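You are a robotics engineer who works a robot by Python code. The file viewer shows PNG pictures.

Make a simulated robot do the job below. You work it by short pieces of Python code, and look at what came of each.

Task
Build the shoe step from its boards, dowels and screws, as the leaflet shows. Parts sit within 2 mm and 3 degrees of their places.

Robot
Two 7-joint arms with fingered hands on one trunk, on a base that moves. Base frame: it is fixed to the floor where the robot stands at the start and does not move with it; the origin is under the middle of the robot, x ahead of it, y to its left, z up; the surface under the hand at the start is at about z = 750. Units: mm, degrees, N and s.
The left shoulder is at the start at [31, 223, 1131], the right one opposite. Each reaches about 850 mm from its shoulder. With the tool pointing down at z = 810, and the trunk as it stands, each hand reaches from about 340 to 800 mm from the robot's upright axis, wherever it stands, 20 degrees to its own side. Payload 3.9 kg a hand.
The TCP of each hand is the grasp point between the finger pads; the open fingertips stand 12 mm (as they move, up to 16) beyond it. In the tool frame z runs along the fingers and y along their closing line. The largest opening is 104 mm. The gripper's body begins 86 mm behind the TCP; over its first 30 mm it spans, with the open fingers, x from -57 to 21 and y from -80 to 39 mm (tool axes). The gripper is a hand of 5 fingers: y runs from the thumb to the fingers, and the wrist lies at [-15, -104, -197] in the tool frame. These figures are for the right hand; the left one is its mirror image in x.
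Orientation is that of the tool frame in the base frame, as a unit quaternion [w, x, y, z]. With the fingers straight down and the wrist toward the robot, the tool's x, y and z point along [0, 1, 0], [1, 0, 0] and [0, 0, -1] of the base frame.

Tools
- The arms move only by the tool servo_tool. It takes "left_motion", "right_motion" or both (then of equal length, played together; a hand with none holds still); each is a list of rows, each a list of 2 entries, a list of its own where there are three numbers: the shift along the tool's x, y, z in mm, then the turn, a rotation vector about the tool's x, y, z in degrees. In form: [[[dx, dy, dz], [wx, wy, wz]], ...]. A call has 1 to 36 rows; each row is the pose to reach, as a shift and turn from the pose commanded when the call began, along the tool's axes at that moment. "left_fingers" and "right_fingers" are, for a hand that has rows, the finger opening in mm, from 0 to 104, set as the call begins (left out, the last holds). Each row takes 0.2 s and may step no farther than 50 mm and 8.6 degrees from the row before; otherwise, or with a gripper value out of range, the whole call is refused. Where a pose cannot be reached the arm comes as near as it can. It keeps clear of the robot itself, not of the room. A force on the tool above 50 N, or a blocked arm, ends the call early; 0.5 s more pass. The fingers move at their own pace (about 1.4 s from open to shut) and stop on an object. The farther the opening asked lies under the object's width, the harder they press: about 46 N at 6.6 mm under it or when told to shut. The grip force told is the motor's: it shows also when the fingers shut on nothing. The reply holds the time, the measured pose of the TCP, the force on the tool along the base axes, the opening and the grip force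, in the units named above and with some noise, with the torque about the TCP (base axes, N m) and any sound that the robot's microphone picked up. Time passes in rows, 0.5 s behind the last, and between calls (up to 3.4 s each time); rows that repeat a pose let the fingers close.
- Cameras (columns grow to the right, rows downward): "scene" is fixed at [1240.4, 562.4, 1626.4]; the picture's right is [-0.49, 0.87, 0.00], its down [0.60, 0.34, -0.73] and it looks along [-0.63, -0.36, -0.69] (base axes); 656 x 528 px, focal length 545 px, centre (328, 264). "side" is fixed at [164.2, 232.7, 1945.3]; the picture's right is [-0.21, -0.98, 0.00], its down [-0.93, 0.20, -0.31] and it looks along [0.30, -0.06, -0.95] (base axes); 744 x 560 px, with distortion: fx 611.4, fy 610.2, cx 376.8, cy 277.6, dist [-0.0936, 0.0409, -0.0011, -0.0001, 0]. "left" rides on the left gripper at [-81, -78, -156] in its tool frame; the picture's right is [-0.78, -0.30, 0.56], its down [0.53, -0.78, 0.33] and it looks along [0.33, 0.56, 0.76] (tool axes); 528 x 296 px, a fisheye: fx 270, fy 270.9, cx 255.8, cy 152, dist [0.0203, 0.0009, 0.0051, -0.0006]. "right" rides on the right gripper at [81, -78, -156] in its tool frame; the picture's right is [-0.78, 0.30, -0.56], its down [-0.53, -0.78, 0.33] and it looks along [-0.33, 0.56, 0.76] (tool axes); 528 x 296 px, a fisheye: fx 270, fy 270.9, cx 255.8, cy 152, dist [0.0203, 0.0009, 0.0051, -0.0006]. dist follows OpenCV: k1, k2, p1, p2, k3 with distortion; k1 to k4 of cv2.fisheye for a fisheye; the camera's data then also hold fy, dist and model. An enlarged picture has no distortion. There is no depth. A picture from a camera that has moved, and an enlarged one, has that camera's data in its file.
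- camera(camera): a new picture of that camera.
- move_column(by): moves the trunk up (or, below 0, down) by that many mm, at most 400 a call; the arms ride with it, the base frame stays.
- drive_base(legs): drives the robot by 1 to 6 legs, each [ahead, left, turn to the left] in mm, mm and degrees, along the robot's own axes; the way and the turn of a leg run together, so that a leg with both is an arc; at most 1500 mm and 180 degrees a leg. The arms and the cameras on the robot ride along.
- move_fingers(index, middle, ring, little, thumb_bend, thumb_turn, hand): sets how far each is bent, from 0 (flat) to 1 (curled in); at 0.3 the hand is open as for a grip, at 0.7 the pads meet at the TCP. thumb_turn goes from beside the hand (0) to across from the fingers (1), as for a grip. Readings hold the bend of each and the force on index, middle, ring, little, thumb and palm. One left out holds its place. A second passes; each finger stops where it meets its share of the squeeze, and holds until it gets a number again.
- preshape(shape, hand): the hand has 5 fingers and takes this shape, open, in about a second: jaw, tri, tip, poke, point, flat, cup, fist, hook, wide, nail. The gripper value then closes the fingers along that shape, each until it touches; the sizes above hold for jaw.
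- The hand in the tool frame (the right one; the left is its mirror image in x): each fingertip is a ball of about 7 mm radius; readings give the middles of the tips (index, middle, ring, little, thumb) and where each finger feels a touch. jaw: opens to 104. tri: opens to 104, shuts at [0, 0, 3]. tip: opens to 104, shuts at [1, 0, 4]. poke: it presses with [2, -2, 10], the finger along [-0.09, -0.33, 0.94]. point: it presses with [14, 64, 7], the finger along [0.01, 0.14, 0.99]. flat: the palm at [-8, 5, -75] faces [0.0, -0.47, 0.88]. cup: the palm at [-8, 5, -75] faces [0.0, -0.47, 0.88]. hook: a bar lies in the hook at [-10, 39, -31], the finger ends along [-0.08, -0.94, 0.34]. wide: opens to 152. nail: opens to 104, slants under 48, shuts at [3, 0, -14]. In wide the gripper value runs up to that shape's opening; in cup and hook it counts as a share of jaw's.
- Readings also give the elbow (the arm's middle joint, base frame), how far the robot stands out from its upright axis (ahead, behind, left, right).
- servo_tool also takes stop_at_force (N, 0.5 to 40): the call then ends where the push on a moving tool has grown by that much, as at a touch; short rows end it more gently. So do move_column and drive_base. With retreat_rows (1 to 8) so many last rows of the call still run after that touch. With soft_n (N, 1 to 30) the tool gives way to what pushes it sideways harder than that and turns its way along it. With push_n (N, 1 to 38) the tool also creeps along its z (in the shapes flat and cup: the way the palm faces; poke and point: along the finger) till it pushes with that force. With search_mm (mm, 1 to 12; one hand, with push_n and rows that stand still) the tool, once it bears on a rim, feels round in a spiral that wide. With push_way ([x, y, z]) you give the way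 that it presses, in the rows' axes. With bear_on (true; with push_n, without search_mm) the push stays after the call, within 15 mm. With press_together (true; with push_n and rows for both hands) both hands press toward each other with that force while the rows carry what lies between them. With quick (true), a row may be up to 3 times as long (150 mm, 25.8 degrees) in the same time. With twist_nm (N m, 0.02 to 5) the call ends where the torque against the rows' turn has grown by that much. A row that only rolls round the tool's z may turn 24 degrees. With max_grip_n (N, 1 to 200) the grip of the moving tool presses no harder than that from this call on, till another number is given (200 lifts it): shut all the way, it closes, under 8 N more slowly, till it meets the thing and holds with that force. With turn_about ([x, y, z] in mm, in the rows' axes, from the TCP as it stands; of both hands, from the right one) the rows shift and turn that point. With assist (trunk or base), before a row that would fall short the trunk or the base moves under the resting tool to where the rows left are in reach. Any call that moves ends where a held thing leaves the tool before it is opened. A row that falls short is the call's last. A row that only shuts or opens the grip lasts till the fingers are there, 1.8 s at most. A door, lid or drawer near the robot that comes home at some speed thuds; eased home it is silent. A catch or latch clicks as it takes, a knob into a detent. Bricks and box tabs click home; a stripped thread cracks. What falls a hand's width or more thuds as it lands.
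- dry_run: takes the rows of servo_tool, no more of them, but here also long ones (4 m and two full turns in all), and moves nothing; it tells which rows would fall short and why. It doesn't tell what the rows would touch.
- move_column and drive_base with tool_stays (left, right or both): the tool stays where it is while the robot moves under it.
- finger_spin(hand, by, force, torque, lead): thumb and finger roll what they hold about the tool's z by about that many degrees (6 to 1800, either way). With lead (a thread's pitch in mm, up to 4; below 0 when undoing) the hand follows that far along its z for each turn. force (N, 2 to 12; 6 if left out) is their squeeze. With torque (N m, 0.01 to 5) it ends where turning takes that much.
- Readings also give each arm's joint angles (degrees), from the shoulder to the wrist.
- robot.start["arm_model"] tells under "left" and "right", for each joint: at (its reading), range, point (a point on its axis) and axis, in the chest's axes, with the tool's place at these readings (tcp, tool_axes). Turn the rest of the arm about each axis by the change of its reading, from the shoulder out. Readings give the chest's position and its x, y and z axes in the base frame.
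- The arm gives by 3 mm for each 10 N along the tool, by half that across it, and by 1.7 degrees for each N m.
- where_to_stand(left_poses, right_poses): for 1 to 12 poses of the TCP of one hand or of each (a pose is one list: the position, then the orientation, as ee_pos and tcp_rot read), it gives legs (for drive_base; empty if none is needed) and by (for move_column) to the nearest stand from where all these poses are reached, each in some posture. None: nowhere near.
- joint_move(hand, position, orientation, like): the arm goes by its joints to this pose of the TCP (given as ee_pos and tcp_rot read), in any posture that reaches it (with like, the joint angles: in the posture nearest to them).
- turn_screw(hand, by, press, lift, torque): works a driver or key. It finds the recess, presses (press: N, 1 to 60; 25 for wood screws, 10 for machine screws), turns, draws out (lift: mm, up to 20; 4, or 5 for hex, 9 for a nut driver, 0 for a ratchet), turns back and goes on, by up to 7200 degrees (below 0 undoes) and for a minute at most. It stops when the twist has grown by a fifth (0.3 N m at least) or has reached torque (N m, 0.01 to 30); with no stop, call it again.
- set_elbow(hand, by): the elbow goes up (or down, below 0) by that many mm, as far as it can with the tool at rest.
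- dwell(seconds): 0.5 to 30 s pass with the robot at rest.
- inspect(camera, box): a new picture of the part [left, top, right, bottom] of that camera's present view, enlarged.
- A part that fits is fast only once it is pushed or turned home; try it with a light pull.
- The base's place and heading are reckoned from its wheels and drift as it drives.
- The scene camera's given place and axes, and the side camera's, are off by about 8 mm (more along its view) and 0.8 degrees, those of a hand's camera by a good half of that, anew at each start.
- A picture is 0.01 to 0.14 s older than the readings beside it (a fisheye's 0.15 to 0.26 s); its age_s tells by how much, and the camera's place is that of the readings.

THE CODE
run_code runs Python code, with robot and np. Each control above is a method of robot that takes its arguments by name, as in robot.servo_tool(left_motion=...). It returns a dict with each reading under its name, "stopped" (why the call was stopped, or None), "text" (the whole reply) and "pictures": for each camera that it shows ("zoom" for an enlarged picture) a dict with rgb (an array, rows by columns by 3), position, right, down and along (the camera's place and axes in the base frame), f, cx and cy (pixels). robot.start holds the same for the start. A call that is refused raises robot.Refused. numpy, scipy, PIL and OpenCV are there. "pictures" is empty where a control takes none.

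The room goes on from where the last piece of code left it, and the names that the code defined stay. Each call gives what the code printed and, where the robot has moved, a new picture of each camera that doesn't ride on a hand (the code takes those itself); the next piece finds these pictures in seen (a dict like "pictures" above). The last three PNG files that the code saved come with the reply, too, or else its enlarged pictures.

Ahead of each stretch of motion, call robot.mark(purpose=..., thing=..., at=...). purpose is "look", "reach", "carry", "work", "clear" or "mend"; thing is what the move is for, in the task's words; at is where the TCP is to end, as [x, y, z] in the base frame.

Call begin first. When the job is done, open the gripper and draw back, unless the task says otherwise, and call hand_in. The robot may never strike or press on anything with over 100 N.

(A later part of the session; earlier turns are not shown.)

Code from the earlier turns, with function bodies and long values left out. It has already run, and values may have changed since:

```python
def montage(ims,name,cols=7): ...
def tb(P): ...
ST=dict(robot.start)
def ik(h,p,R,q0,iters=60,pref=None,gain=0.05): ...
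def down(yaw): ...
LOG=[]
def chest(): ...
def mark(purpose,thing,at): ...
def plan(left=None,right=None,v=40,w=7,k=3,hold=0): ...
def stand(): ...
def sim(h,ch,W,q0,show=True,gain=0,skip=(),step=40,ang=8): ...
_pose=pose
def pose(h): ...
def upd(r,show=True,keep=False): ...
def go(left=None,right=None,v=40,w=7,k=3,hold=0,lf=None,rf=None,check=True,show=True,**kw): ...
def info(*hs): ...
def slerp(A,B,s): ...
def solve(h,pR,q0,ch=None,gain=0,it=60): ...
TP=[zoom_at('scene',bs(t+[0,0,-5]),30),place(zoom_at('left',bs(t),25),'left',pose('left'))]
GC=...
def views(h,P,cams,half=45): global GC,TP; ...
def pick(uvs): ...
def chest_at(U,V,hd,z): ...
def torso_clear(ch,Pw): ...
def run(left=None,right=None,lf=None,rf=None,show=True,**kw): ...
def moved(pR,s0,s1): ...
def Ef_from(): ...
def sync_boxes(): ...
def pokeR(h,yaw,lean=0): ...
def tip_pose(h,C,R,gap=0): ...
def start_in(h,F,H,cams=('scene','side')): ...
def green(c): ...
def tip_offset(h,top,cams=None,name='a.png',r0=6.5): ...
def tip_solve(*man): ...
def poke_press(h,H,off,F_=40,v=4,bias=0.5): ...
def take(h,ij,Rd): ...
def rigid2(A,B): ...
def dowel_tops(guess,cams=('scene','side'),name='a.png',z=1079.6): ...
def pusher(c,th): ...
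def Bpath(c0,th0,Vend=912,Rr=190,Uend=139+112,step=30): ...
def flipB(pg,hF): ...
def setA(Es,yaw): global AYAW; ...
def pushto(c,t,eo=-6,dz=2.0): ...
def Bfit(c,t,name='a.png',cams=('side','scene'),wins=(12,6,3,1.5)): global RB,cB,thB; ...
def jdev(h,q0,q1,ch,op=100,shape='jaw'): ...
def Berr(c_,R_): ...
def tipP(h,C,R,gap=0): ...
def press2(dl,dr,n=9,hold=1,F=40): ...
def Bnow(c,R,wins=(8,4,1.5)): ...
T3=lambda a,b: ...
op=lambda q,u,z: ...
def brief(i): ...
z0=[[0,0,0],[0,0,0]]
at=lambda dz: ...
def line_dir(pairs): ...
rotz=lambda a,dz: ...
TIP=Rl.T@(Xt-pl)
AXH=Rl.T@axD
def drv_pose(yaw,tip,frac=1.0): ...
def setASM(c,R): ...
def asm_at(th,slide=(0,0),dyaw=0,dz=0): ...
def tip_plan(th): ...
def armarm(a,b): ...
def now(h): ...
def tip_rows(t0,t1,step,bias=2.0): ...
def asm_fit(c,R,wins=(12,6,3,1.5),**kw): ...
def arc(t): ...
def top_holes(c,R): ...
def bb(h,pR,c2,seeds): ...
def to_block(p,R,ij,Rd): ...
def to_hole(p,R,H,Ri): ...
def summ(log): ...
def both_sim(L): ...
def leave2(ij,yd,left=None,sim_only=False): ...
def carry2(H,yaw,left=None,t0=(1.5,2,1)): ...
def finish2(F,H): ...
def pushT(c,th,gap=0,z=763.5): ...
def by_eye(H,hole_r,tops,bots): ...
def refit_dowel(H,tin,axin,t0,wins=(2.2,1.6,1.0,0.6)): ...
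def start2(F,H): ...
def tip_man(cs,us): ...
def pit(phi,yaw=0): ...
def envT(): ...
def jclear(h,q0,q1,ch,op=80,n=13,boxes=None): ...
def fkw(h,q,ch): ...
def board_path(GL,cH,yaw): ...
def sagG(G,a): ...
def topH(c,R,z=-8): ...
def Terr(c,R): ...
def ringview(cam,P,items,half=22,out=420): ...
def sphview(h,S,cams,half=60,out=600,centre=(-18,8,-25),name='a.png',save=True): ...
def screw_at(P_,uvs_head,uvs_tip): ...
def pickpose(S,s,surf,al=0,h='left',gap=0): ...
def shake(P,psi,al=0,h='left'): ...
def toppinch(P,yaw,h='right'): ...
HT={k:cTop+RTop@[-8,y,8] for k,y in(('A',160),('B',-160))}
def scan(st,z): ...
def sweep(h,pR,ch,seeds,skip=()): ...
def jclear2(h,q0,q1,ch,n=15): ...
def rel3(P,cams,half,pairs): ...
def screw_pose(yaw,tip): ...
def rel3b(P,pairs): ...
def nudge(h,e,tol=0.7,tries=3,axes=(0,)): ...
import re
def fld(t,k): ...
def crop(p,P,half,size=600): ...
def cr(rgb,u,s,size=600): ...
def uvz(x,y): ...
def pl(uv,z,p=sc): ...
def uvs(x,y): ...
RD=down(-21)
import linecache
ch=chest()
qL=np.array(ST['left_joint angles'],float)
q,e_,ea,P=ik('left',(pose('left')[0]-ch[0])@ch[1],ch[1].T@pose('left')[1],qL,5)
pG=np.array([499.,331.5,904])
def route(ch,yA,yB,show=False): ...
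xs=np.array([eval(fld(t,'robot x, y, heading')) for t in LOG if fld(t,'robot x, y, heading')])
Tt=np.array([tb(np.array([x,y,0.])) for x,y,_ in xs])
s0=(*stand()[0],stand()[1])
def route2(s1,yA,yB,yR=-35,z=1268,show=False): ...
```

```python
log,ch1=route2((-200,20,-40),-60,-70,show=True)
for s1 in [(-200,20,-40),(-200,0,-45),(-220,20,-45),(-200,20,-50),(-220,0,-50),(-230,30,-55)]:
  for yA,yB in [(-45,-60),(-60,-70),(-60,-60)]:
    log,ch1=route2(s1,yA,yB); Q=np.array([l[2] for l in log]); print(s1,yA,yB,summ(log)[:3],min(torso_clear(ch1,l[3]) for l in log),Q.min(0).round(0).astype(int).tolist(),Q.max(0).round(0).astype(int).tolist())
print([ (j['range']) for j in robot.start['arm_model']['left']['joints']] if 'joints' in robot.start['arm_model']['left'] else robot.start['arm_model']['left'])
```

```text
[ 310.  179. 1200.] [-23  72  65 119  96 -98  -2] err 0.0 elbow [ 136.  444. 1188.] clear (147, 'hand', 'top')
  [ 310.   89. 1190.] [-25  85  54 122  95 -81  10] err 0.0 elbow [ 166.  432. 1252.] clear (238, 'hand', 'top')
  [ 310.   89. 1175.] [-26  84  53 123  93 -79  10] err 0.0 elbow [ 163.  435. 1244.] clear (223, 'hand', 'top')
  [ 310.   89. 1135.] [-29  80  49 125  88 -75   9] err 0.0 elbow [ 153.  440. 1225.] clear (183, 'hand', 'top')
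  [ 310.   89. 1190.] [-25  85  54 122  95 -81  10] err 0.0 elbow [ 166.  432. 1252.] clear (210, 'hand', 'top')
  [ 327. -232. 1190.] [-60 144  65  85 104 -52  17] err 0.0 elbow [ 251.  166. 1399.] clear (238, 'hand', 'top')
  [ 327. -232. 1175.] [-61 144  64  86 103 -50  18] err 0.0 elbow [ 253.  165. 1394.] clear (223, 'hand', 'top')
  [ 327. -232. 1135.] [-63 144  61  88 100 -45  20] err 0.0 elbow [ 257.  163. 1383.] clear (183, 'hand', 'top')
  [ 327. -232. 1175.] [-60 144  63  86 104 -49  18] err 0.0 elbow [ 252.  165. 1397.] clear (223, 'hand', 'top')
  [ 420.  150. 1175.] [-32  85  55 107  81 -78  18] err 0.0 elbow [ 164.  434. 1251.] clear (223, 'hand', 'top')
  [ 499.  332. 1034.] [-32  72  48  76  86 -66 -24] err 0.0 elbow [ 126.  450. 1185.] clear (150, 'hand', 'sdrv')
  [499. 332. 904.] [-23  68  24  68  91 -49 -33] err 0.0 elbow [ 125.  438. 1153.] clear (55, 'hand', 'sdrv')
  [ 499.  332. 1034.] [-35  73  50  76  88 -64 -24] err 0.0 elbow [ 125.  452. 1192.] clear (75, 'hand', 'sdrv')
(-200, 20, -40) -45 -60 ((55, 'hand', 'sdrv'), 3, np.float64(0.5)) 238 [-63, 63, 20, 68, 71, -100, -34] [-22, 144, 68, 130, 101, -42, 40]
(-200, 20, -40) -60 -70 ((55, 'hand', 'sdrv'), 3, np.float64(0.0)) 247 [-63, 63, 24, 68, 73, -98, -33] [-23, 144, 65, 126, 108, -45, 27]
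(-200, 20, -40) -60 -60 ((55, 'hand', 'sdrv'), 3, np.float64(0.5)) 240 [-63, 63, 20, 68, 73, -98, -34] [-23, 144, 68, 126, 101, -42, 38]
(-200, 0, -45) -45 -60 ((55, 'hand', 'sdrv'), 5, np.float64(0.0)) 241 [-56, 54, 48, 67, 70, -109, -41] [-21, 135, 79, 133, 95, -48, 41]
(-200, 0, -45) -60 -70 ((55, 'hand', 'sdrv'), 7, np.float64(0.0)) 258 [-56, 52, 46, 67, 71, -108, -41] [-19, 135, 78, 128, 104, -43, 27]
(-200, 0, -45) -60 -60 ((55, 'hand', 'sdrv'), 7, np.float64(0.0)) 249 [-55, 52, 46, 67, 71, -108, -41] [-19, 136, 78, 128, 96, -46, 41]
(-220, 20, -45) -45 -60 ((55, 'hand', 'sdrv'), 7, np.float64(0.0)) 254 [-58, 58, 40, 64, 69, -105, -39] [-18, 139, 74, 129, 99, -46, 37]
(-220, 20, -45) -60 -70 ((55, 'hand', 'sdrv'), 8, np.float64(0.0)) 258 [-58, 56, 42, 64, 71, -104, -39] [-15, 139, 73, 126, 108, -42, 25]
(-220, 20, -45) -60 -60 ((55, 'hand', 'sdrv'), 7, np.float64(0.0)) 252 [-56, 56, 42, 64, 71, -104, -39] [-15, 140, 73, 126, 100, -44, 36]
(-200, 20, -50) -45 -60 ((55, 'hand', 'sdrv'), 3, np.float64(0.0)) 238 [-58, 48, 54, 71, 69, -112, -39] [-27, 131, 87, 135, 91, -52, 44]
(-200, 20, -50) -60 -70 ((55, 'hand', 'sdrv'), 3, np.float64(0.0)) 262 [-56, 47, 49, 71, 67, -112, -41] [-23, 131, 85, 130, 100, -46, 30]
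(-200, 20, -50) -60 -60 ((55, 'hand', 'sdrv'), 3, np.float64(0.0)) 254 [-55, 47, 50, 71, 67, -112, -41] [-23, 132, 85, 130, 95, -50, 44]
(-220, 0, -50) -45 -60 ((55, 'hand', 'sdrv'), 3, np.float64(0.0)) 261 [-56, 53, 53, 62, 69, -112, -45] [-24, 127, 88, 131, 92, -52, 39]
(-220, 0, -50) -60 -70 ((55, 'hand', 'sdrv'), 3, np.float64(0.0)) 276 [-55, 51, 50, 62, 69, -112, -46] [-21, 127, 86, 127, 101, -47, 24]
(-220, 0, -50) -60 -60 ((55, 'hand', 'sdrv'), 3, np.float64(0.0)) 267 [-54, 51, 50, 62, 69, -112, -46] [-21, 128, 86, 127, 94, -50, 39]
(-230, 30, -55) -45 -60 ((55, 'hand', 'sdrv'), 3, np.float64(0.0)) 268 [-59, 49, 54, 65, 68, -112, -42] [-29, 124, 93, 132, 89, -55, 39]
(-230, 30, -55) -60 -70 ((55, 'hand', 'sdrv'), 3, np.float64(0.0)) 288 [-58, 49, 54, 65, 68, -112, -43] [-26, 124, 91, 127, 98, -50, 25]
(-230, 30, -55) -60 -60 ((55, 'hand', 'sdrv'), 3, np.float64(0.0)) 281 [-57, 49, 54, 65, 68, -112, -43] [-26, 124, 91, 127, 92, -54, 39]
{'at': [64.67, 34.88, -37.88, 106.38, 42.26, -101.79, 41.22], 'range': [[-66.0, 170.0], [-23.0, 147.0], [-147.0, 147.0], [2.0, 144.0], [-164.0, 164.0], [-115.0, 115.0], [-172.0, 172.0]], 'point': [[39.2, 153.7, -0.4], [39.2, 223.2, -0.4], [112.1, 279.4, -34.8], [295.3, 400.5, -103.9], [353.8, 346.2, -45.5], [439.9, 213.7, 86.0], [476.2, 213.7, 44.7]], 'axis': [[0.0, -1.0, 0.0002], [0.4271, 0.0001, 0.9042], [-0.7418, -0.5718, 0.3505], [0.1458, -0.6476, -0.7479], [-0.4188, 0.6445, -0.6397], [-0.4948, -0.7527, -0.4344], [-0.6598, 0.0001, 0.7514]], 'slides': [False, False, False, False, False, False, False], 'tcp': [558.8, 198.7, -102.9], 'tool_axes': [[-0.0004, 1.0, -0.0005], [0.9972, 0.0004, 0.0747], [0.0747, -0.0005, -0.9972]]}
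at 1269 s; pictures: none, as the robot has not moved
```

```python
def route3(s1,yB,yR=-35,z=1268,show=False):
    ch1=chest_at(*s1,z); up=(pG+[0,0,286],RD)
    q,lg=sim('left',ch,[pose('left'),(pG,RD),up],qL,show=False,skip=('drv',)); st_=moved(up,s0,s1); yA=-21+s1[2]-s0[2]
    A1=drv_pose(yA,HT['A']+[0,0,36]); A0=drv_pose(yA,HT['A']+[0,0,-4]); B1=drv_pose(yB,HT['B']+[0,0,36]); B0=drv_pose(yB,HT['B']+[0,0,-4]); RR_=down(yR)
    W=[st_,A1,A0,(A1[0],A1[1]),(B1[0]+[0,0,10],B1[1]),B1,B0,(B1[0],B1[1]),(np.array([420,150,1170.]),RR_),(pG+[0,0,130],RR_),(pG,RR_),(pG+[0,0,130],RR_)]
    if show: print('after drive',st_[0].round(0),q.round(0))
    q,log=sim('left',ch1,W,q,show=show,skip=('drv',)); return log,ch1
for s1 in [(-245,55,-50),(-250,60,-52),(-235,45,-47)]:
    for yB in (-75,):
        log,ch1=route3(s1,yB,show=True); print(s1,summ(log)[:3])
```

```text
after drive [ 311.   91. 1190.] [-22.  77.  57. 122.  81. -92.  23.]
  [ 308.   90. 1175.] [-23  76  56 123  80 -92  23] err 0.0 elbow [ 168.  410. 1203.] clear (223, 'hand', 'top')
  [ 308.   90. 1135.] [-26  71  53 125  75 -88  21] err 0.0 elbow [ 154.  416. 1180.] clear (183, 'hand', 'top')
  [ 308.   90. 1175.] [-23  76  56 123  80 -92  23] err 0.0 elbow [ 168.  410. 1203.] clear (223, 'hand', 'top')
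  [ 328. -232. 1185.] [-56 138  55  78 114 -49   3] err 0.0 elbow [ 230.  159. 1400.] clear (224, 'hand', 'top')
  [ 328. -232. 1175.] [-57 138  54  79 113 -48   4] err 0.0 elbow [ 232.  159. 1397.] clear (223, 'hand', 'top')
  [ 328. -232. 1135.] [-60 137  52  81 111 -43   5] err 0.0 elbow [ 237.  157. 1384.] clear (183, 'hand', 'top')
  [ 328. -232. 1175.] [-57 138  54  79 113 -48   4] err 0.0 elbow [ 232.  159. 1397.] clear (223, 'hand', 'top')
  [ 420.  150. 1170.] [-15  74  50 103  71 -90  13] err 0.0 elbow [ 172.  402. 1193.] clear (219, 'hand', 'top')
  [ 499.  332. 1034.] [-18  61  59  71  68 -80 -29] err 0.0 elbow [ 137.  408. 1130.] clear (150, 'hand', 'sdrv')
  [499. 332. 904.] [-14  53  48  63  67 -66 -39] err 0.0 elbow [ 120.  389. 1085.] clear (55, 'hand', 'sdrv')
  [ 499.  332. 1034.] [-19  62  59  71  68 -79 -29] err 0.0 elbow [ 136.  409. 1131.] clear (75, 'hand', 'sdrv')
(-245, 55, -50) ((55, 'hand', 'sdrv'), 6, np.float64(0.0))
after drive [ 307.   76. 1190.] [-22.  77.  57. 122.  81. -92.  23.]
  [ 308.   90. 1175.] [-23  73  58 123  80 -94  20] err 0.0 elbow [ 170.  402. 1191.] clear (223, 'hand', 'top')
  [ 308.   90. 1135.] [-25  68  55 125  75 -90  18] err 0.0 elbow [ 155.  409. 1167.] clear (183, 'hand', 'top')
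  [ 308.   90. 1175.] [-23  73  58 123  80 -94  20] err 0.0 elbow [ 170.  402. 1191.] clear (223, 'hand', 'top')
  [ 328. -232. 1185.] [-55 136  53  79 114 -49   3] err 0.0 elbow [ 230.  159. 1400.] clear (224, 'hand', 'top')
  [ 328. -232. 1175.] [-55 136  53  79 113 -48   4] err 0.0 elbow [ 232.  159. 1397.] clear (223, 'hand', 'top')
  [ 328. -232. 1135.] [-58 135  51  81 111 -43   5] err 0.0 elbow [ 237.  157. 1384.] clear (183, 'hand', 'top')
  [ 328. -232. 1175.] [-55 136  53  79 113 -48   4] err 0.0 elbow [ 232.  159. 1397.] clear (223, 'hand', 'top')
  [ 420.  150. 1170.] [-14  72  52 103  69 -93  12] err 0.0 elbow [ 175.  392. 1181.] clear (219, 'hand', 'top')
  [ 499.  332. 1034.] [-18  60  63  71  65 -82 -30] err 0.0 elbow [ 139.  399. 1123.] clear (150, 'hand', 'sdrv')
  [499. 332. 904.] [-14  51  53  62  64 -68 -40] err 0.0 elbow [ 121.  380. 1078.] clear (55, 'hand', 'sdrv')
  [ 499.  332. 1034.] [-18  60  63  71  65 -82 -30] err 0.0 elbow [ 139.  400. 1124.] clear (75, 'hand', 'sdrv')
(-250, 60, -52) ((55, 'hand', 'sdrv'), 7, np.float64(0.0))
after drive [ 319.  110. 1190.] [-22.  77.  57. 122.  81. -92.  23.]
  [ 308.   90. 1175.] [-24  79  54 125  80 -89  27] err 0.0 elbow [ 166.  418. 1218.] clear (223, 'hand', 'top')
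  [ 308.   90. 1135.] [-26  74  51 127  75 -85  26] err 0.0 elbow [ 154.  424. 1196.] clear (183, 'hand', 'top')
  [ 308.   90. 1175.] [-24  79  54 125  80 -89  27] err 0.0 elbow [ 166.  418. 1218.] clear (223, 'hand', 'top')
  [ 328. -232. 1185.] [-57 140  57  79 114 -49   4] err 0.0 elbow [ 233.  160. 1401.] clear (224, 'hand', 'top')
  [ 328. -232. 1175.] [-58 140  56  80 113 -48   4] err 0.0 elbow [ 234.  160. 1398.] clear (223, 'hand', 'top')
  [ 328. -232. 1135.] [-61 139  54  82 110 -43   6] err 0.0 elbow [ 239.  158. 1385.] clear (183, 'hand', 'top')
  [ 328. -232. 1175.] [-58 140  56  80 113 -48   4] err 0.0 elbow [ 234.  160. 1398.] clear (223, 'hand', 'top')
  [ 420.  150. 1170.] [-17  78  48 104  74 -86  14] err 0.0 elbow [ 168.  414. 1210.] clear (219, 'hand', 'top')
  [ 499.  332. 1034.] [-19  64  54  72  72 -77 -28] err 0.0 elbow [ 133.  419. 1140.] clear (150, 'hand', 'sdrv')
  [499. 332. 904.] [-14  56  41  63  71 -63 -37] err 0.0 elbow [ 119.  400. 1095.] clear (55, 'hand', 'sdrv')
  [ 499.  332. 1034.] [-20  64  54  72  72 -76 -28] err 0.0 elbow [ 133.  420. 1142.] clear (75, 'hand', 'sdrv')
(-235, 45, -47) ((55, 'hand', 'sdrv'), 5, np.float64(0.0))
at 1269 s; pictures: none, as the robot has not moved
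```

```python
pr,RR=pose('right'); pP=np.array([370,-115,1095.])
Wr=[(pr+[0,0,30],RR),(pr+[3,-6,62],RR),(pP,down(5))]
L=plan(None,Wr,v=35,w=6,k=2); o=both_sim(L)
mark('clear','second screw',pP)
r=upd(robot.servo_tool(right_motion=[z0]*2,right_fingers=23),False,keep=True)
print(fld(r['text'],'right_touch'),fld(r['text'],'right_finger_gap'))
r=go(right=Wr,v=35,w=6,k=2)
ims=[]
for k in 'AB':
    views('right',HT[k]+[0,0,16],('scene','side'),25); ims+= [g[0] for g in GC]
montage(ims,'a.png',cols=2)
```

```text
right ((62, 'hand', 'top'), 15, np.float64(0.0), [86, 32, -81, 124, 58, -81, 64], array([ 142., -412., 1251.]))
None 23.1
t=1273.4  
right p [ 370. -115. 1095.] read-p [-0.9  0.4  2.5] dR [ 0.1 -0.1  0.2] F [-0.6  0.8  0.4] M [0.05 0.04 0.02] gap 23.1 grip 0.0 ff [0.0, 0.0, 0.1, 0.0, 0.1, 0.0] q [84, 31, -79, 124, 58, -83, 64] elb [ 141. -412. 1246.]
at 1273 s; pictures: scene, side, a.png
```

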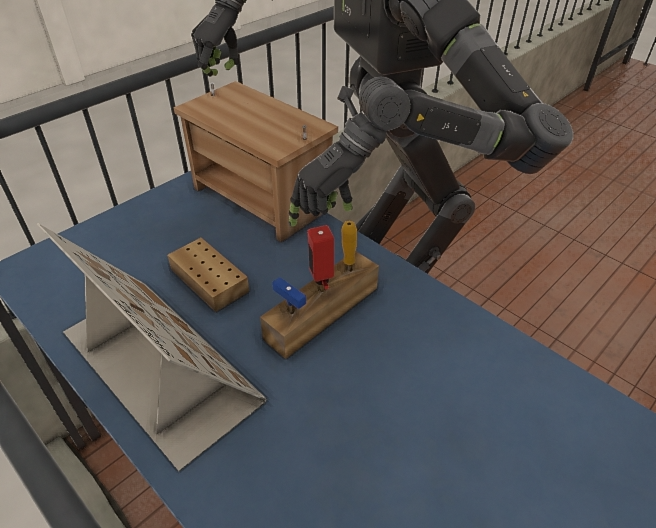

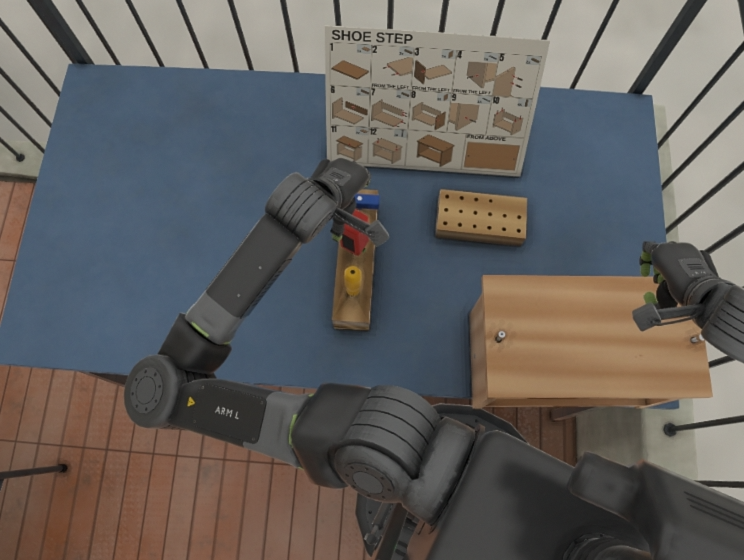

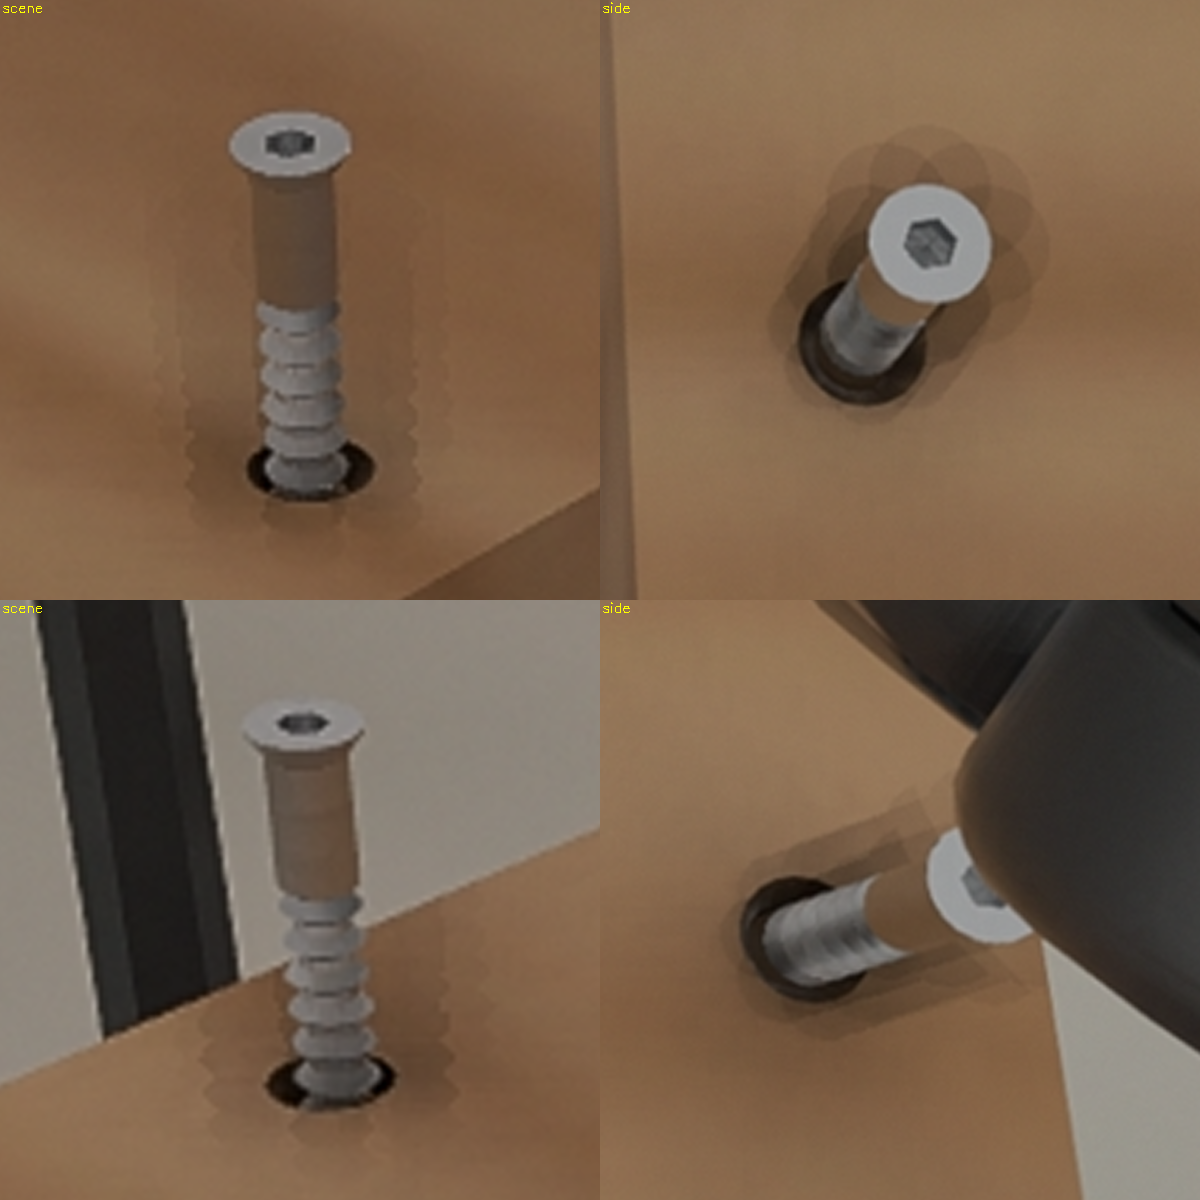

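```python
HEAD={}
views('right',HT['B']+[0,0,16],('scene','side'),25); e=rel3b(HT['B'],{0:((304,124),(331,481)),1:((388,284),(206,339))}); HEAD['B']=HT['B']+e; print(pick([(331,481),(206,339)]))
views('right',HT['A']+[0,0,16],('scene','side'),25); e=rel3b(HT['A'],{0:((291,143),(311,468)),1:((330,243),(262,343))}); HEAD['A']=HT['A']+e; print(pick([(311,468),(262,343)]))
mark('reach','electric driver',pG)
r=upd(robot.preshape(shape='jaw',hand='left'),True,keep=True); print(fld(r['text'],'left_finger_gap'),fld(r['text'],'left_fingertips'))
PT=np.array([501.,331.5,976])
views('left',PT,('left','scene','side'),45)
montage([g[0] for g in GC],'a.png',cols=3)
```

```text
rel [-1.84  1.01 31.08] res [ 0.01  0.    0.01 -0.01]
[ 320.27 -236.19  989.96] [0.28, 0.28]
[ 320.27 -236.19  989.96]
rel [ 1.78  0.47 31.2 ] res [-0.06 -0.02 -0.05  0.04]
[303.13  83.57 990.09] [0.13, 0.13]
[303.13  83.57 990.09]
t=1274.3  
100.3 [[-5.6, 55.6, 4.3], [11.1, 53.0, 4.3], [27.7, 52.6, 2.0], [43.5, 49.2, -14.3], [0.1, -60.2, 1.8]]
at 1274 s; pictures: scene, side, a.png
```

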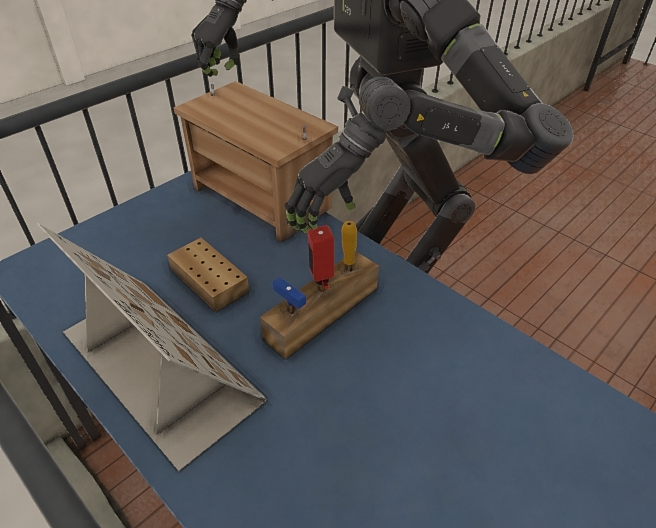

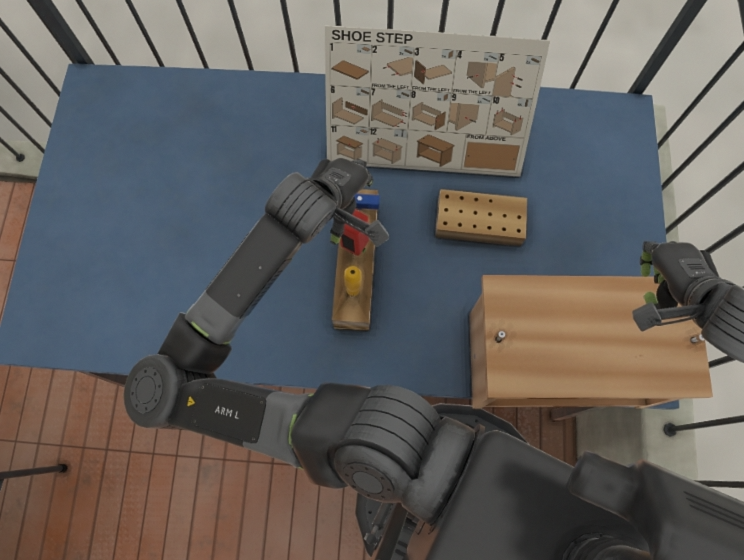

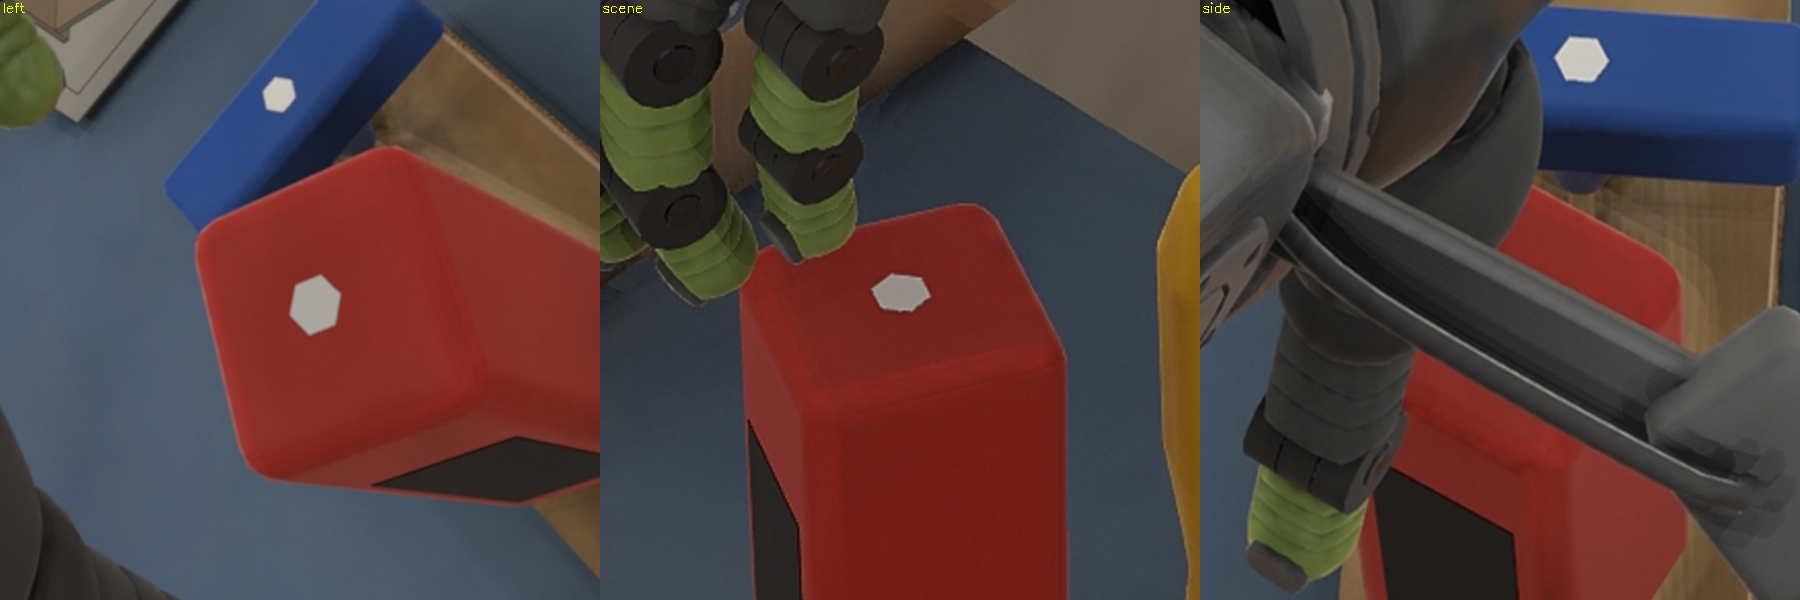

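```python
X=pick([(315,304),(301,292),None]); pl_,Rl_=pose('left'); print('in tool',Rl_.T@(X-pl_), _pose('left')[0]-pl_)
c1=op(TP[0],GC[0][1]((205,245)),975); c2=op(TP[0],GC[0][1]((400,155)),975); c3=op(TP[0],GC[0][1]((485,390)),975); c4=op(TP[0],GC[0][1]((255,470)),975); print(c1,c2,c3,c4,np.degrees(np.arctan2(*((c1+c2-c3-c4))[[1,0]])))
ks=[k for k,v in linecache.cache.items() if isinstance(k,str) and k.startswith('code') and len(v)>2 and re.search(r"mark\([^)]*driver",''.join(v[2]))]
print(ks)
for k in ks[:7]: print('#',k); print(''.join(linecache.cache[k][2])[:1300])
```

```text
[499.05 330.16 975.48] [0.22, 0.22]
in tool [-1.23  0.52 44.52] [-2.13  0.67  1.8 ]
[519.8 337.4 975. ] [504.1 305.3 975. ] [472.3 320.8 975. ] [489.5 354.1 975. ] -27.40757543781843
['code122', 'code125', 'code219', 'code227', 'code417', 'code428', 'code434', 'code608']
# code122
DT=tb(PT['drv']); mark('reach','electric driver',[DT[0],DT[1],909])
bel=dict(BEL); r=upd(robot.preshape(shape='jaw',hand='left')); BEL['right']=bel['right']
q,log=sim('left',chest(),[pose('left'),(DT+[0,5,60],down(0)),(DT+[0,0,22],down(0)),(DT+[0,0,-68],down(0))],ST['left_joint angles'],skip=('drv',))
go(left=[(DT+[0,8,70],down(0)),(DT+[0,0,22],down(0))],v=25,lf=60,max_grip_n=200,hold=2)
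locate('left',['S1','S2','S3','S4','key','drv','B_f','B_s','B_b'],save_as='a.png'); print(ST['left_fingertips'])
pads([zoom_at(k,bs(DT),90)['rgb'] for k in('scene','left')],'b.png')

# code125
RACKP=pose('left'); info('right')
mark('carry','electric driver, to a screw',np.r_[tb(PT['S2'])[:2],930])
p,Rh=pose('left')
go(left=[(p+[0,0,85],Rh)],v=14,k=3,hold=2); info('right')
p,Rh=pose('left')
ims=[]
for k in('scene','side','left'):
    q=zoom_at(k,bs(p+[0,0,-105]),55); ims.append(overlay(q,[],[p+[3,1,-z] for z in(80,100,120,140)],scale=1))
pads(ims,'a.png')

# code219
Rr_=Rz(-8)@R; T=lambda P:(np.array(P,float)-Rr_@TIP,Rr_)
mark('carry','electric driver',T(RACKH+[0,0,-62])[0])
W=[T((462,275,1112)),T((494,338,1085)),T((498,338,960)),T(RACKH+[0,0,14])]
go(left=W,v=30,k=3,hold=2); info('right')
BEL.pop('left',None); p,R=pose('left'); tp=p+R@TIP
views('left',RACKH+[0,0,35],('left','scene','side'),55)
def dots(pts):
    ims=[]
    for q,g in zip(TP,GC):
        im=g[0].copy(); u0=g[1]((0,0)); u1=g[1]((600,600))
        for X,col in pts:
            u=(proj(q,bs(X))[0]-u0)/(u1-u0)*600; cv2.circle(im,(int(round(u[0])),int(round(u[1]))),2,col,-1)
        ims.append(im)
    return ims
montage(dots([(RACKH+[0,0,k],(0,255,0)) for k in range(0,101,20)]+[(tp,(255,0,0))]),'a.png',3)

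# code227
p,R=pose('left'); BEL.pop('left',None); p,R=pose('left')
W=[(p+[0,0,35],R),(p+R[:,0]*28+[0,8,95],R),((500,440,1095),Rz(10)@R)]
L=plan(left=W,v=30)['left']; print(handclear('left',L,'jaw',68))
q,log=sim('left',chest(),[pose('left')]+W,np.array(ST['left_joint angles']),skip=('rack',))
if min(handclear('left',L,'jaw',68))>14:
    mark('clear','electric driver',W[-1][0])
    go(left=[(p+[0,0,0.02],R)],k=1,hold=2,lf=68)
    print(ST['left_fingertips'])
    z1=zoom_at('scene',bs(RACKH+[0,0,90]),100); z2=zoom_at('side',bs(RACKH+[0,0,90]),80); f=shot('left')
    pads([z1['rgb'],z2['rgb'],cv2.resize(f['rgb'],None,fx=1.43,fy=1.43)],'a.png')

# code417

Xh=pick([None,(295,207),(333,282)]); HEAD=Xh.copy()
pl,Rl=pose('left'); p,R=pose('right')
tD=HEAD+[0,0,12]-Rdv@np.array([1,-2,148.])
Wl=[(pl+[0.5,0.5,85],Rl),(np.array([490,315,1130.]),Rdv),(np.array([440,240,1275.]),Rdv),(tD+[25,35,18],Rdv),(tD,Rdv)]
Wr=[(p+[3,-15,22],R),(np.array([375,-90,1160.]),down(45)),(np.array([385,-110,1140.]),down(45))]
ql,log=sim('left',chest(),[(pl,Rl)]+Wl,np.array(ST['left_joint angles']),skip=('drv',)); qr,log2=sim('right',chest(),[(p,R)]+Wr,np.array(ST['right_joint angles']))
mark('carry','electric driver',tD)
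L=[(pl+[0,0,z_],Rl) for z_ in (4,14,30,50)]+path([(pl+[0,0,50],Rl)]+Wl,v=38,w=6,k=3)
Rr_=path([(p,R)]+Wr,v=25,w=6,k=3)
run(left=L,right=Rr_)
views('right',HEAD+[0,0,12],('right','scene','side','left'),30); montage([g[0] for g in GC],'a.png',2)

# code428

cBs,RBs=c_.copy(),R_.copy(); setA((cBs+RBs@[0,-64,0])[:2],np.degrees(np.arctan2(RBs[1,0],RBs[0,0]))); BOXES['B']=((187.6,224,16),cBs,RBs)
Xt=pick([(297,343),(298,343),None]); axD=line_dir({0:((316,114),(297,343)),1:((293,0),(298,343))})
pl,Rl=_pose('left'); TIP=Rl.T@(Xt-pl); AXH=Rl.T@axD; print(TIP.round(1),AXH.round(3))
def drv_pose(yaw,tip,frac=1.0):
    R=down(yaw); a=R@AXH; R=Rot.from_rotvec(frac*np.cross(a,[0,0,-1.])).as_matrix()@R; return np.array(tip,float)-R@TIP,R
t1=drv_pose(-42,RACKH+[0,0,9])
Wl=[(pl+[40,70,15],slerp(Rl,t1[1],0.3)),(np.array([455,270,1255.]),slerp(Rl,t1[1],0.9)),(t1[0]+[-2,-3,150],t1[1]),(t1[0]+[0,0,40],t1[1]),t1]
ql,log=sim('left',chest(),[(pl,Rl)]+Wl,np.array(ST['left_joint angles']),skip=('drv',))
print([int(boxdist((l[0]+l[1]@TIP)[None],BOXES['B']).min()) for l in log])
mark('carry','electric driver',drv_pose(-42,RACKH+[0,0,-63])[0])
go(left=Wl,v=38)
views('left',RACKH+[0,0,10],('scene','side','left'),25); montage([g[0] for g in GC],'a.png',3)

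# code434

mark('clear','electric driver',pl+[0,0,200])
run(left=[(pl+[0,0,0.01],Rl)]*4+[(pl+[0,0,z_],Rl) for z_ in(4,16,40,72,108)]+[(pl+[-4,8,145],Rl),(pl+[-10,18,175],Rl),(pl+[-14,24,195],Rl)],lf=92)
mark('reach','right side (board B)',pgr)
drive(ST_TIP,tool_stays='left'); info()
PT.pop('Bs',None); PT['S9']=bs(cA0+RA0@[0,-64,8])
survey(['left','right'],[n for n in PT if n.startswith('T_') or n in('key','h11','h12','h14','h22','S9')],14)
at 1274 s; pictures: none, as the robot has not moved
```

```python
RD=down(-23); ax_=lambda z: np.array([496.3,330.9,820])+(X-np.array([496.3,330.9,820]))*(z-820)/(X[2]-820)
pg=ax_(905)-RD@[2,0,0]
mark('reach','electric driver',pg)
r=go(left=[(pg+[0.5,0,85],RD),(pg+[0,0,30],RD)],v=18,k=2,lf=76,max_grip_n=200)
r=go(left=[(pg,RD)],v=5,k=1,stop_at_force=3)
print(ST.get('left_touch'),ST['left_fingertips'])
views('left',pg+[0,0,10],('left','scene','side'),80)
montage([g[0] for g in GC],'a.png',cols=3)
```

```text
t=1275.9  
left p [497.  328.7 935. ] read-p [-2.   0.5  2.9] dR [ 0.1 -0.1  0.4] F [0.3 0.1 0. ] M [0.02 0.01 0.02] gap 75.5 grip 0.1 ff [0.0, 0.0, 0.0, 0.1, 0.0, 0.0] q [-32, 53, 29, 122, 52, -63, 12] elb [ 143.  533. 1096.]
t=1277.6  
left p [497.  328.7 905. ] read-p [-1.3  0.8  2.7] dR [ 0.1 -0.1  0.4] F [-0.5  0.1 -0.1] M [-0.01 -0.02  0.01] gap 75.6 grip 0.1 ff [0.0, 0.1, 0.0, 0.1, 0.0, 0.0] q [-31, 51, 25, 119, 49, -59, 10] elb [ 139.  527. 1091.]
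[[-2.1, 1.6, -9.7], None, None, None, [-3.5, -5.2, -11.1]] [[-6.4, 44.7, 3.4], [10.2, 45.7, 4.4], [27.1, 46.2, 0.9], [42.5, 46.5, -14.3], [-0.1, -46.6, 3.5]]
at 1278 s; pictures: scene, side, a.png
```

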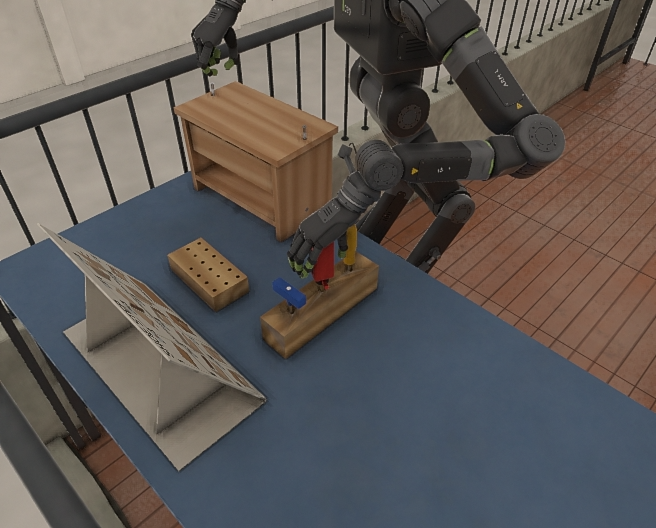

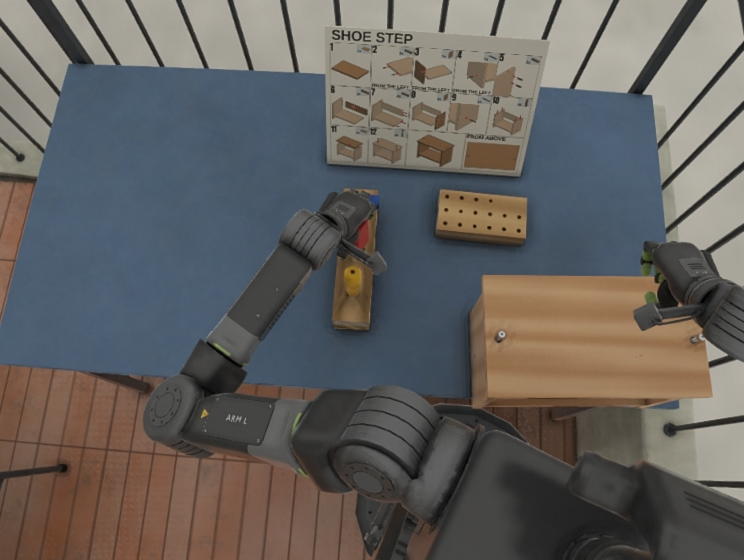

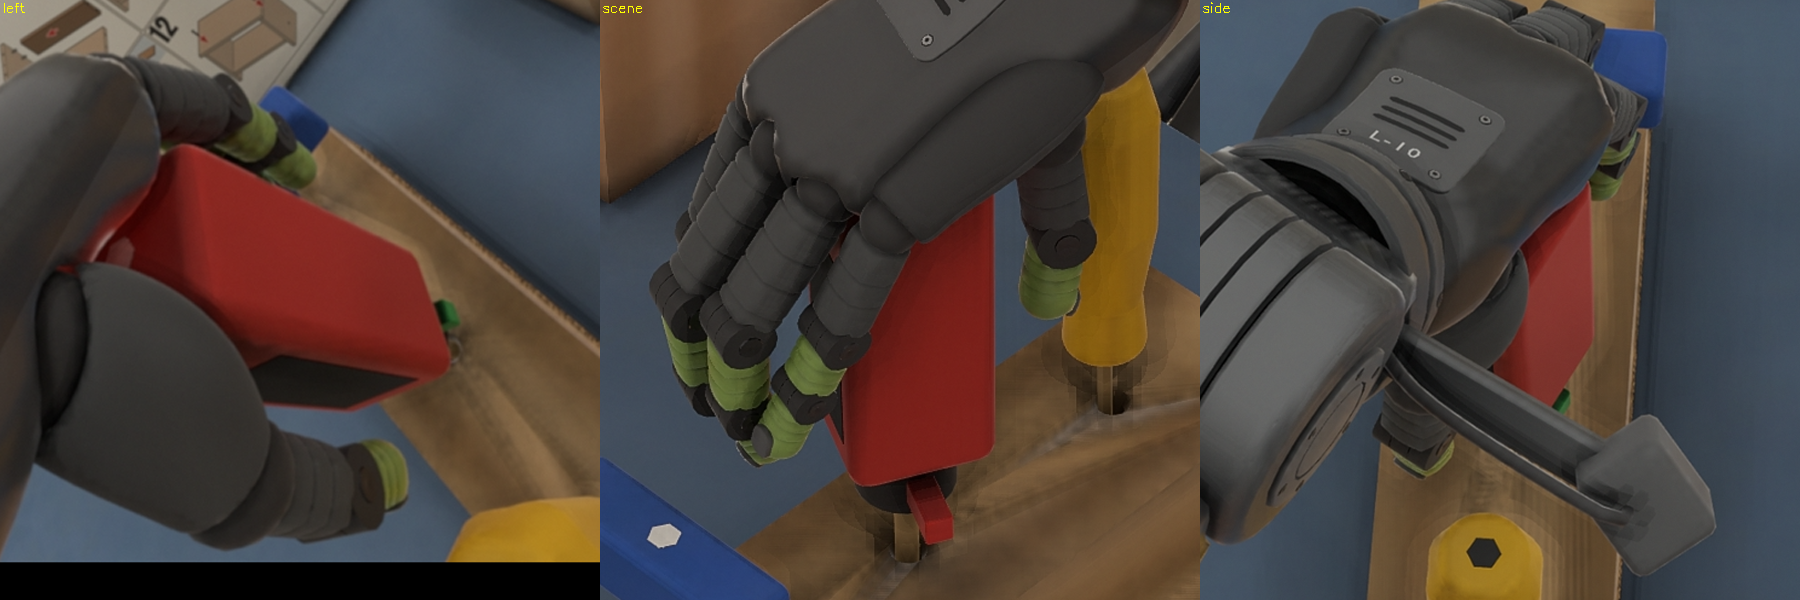

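```python
r=upd(robot.servo_tool(left_motion=[z0]*5,left_fingers=0,max_grip_n=200),True,keep=True); info('left')
print(fld(r['text'],'left_touch'),ST['left_fingertips'])
views('left',pg+[0,0,10],('left','scene'),80)
montage([g[0] for g in GC],'a.png',cols=3)
```

```text
t=1280.1  {'left_mean force': [-0.14, 0.1, 0.27], 'right_mean force': [-0.13, -0.15, -0.03]}
left p [497.  328.7 905. ] read-p [-1.7  1.2  2.7] dR [ 0.1 -0.1  0.4] F [0.1 1.1 0.6] M [ 0.04 -0.03  0.02] gap 29.5 grip 46.1 ff [25.4, 15.6, 0.0, 0.0, 41.5, 0.1] q [-31, 51, 25, 119, 49, -59, 10] elb [ 137.  522. 1087.]
[[-7.2, 19.4, 3.5], [9.5, 20.0, 3.7], -, -, [-1.4, -22.9, 2.8]] [[-8.0, 23.5, 3.8], [9.6, 23.3, 4.1], [27.2, 15.7, 0.1], [41.1, 38.8, -11.0], [0.1, -27.2, 1.7]]
at 1280 s; pictures: scene, side, a.png
```

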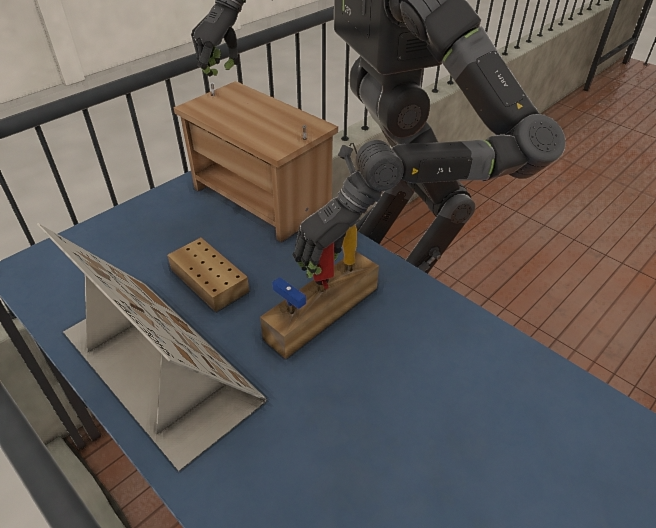

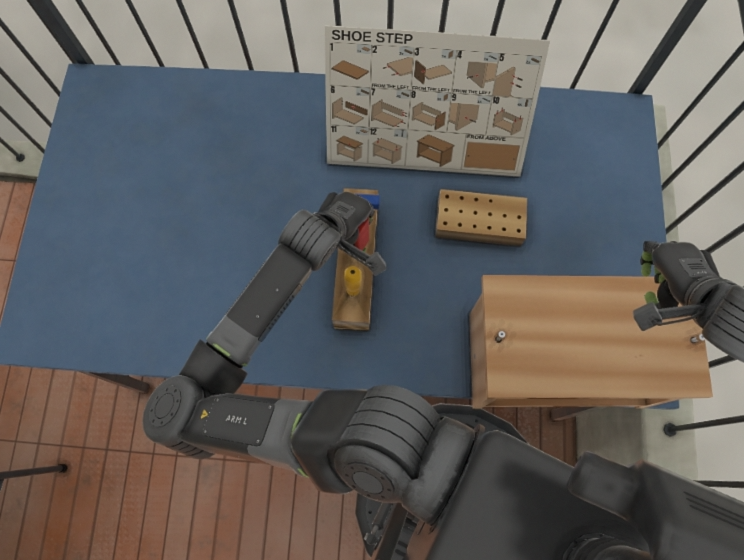

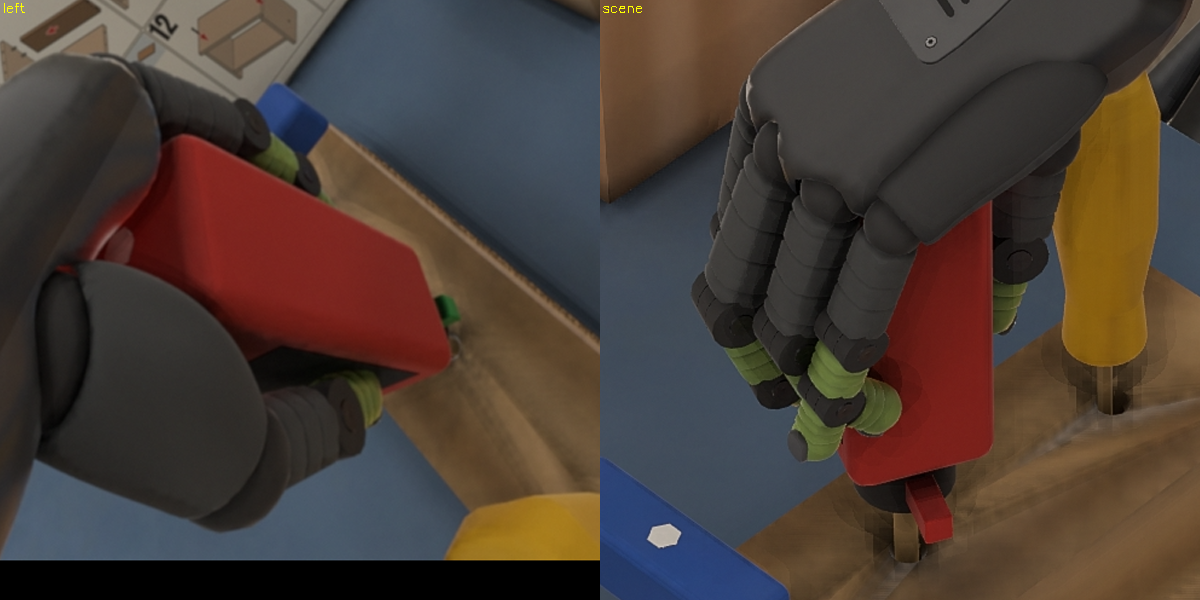

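```python
pl_,Rl_=pose('left')
mark('carry','electric driver',HEAD['A']+[0,0,155])
Ls=[(pl_+[0.01*z_,0,z_],Rl_) for z_ in (4,14,30,50,75,105,140,180,220,255,277,286)]
print(both_sim({'left':Ls}).keys())
r=run(left=Ls); info('left')
pl_,Rl_=pose('left')
views('left',pl_+[0,0,-115],('left','scene','side'),50)
montage([g[0] for g in GC],'a.png',cols=3)
```

```text
left ((-38, 'hand', 'drv'), 17, np.float64(0.0), [-20, 77, 55, 122, 82, -92, 21], array([ 235.,  555., 1209.]))
dict_keys(['left'])
t=1282.9  
left p [ 501.2  329.7 1194.6] read-p [0. 0. 0.] dR [0. 0. 0.] F [ 0.8 -0.2 -3.7] M [-0.01 -0.01 -0.02] gap 27.4 grip 45.5 ff [25.0, 15.2, 0.1, 0.1, 40.2, 0.0] q [-18, 76, 54, 122, 82, -93, 21] elb [ 236.  550. 1207.]
left p [ 501.2  329.7 1194.6] read-p [0. 0. 0.] dR [0. 0. 0.] F [ 0.8 -0.2 -3.7] M [-0.01 -0.01 -0.02] gap 27.4 grip 45.5 ff [25.0, 15.2, 0.1, 0.1, 40.2, 0.0] q [-18, 76, 54, 122, 82, -93, 21] elb [ 236.  550. 1207.]
at 1283 s; pictures: scene, side, a.png
```

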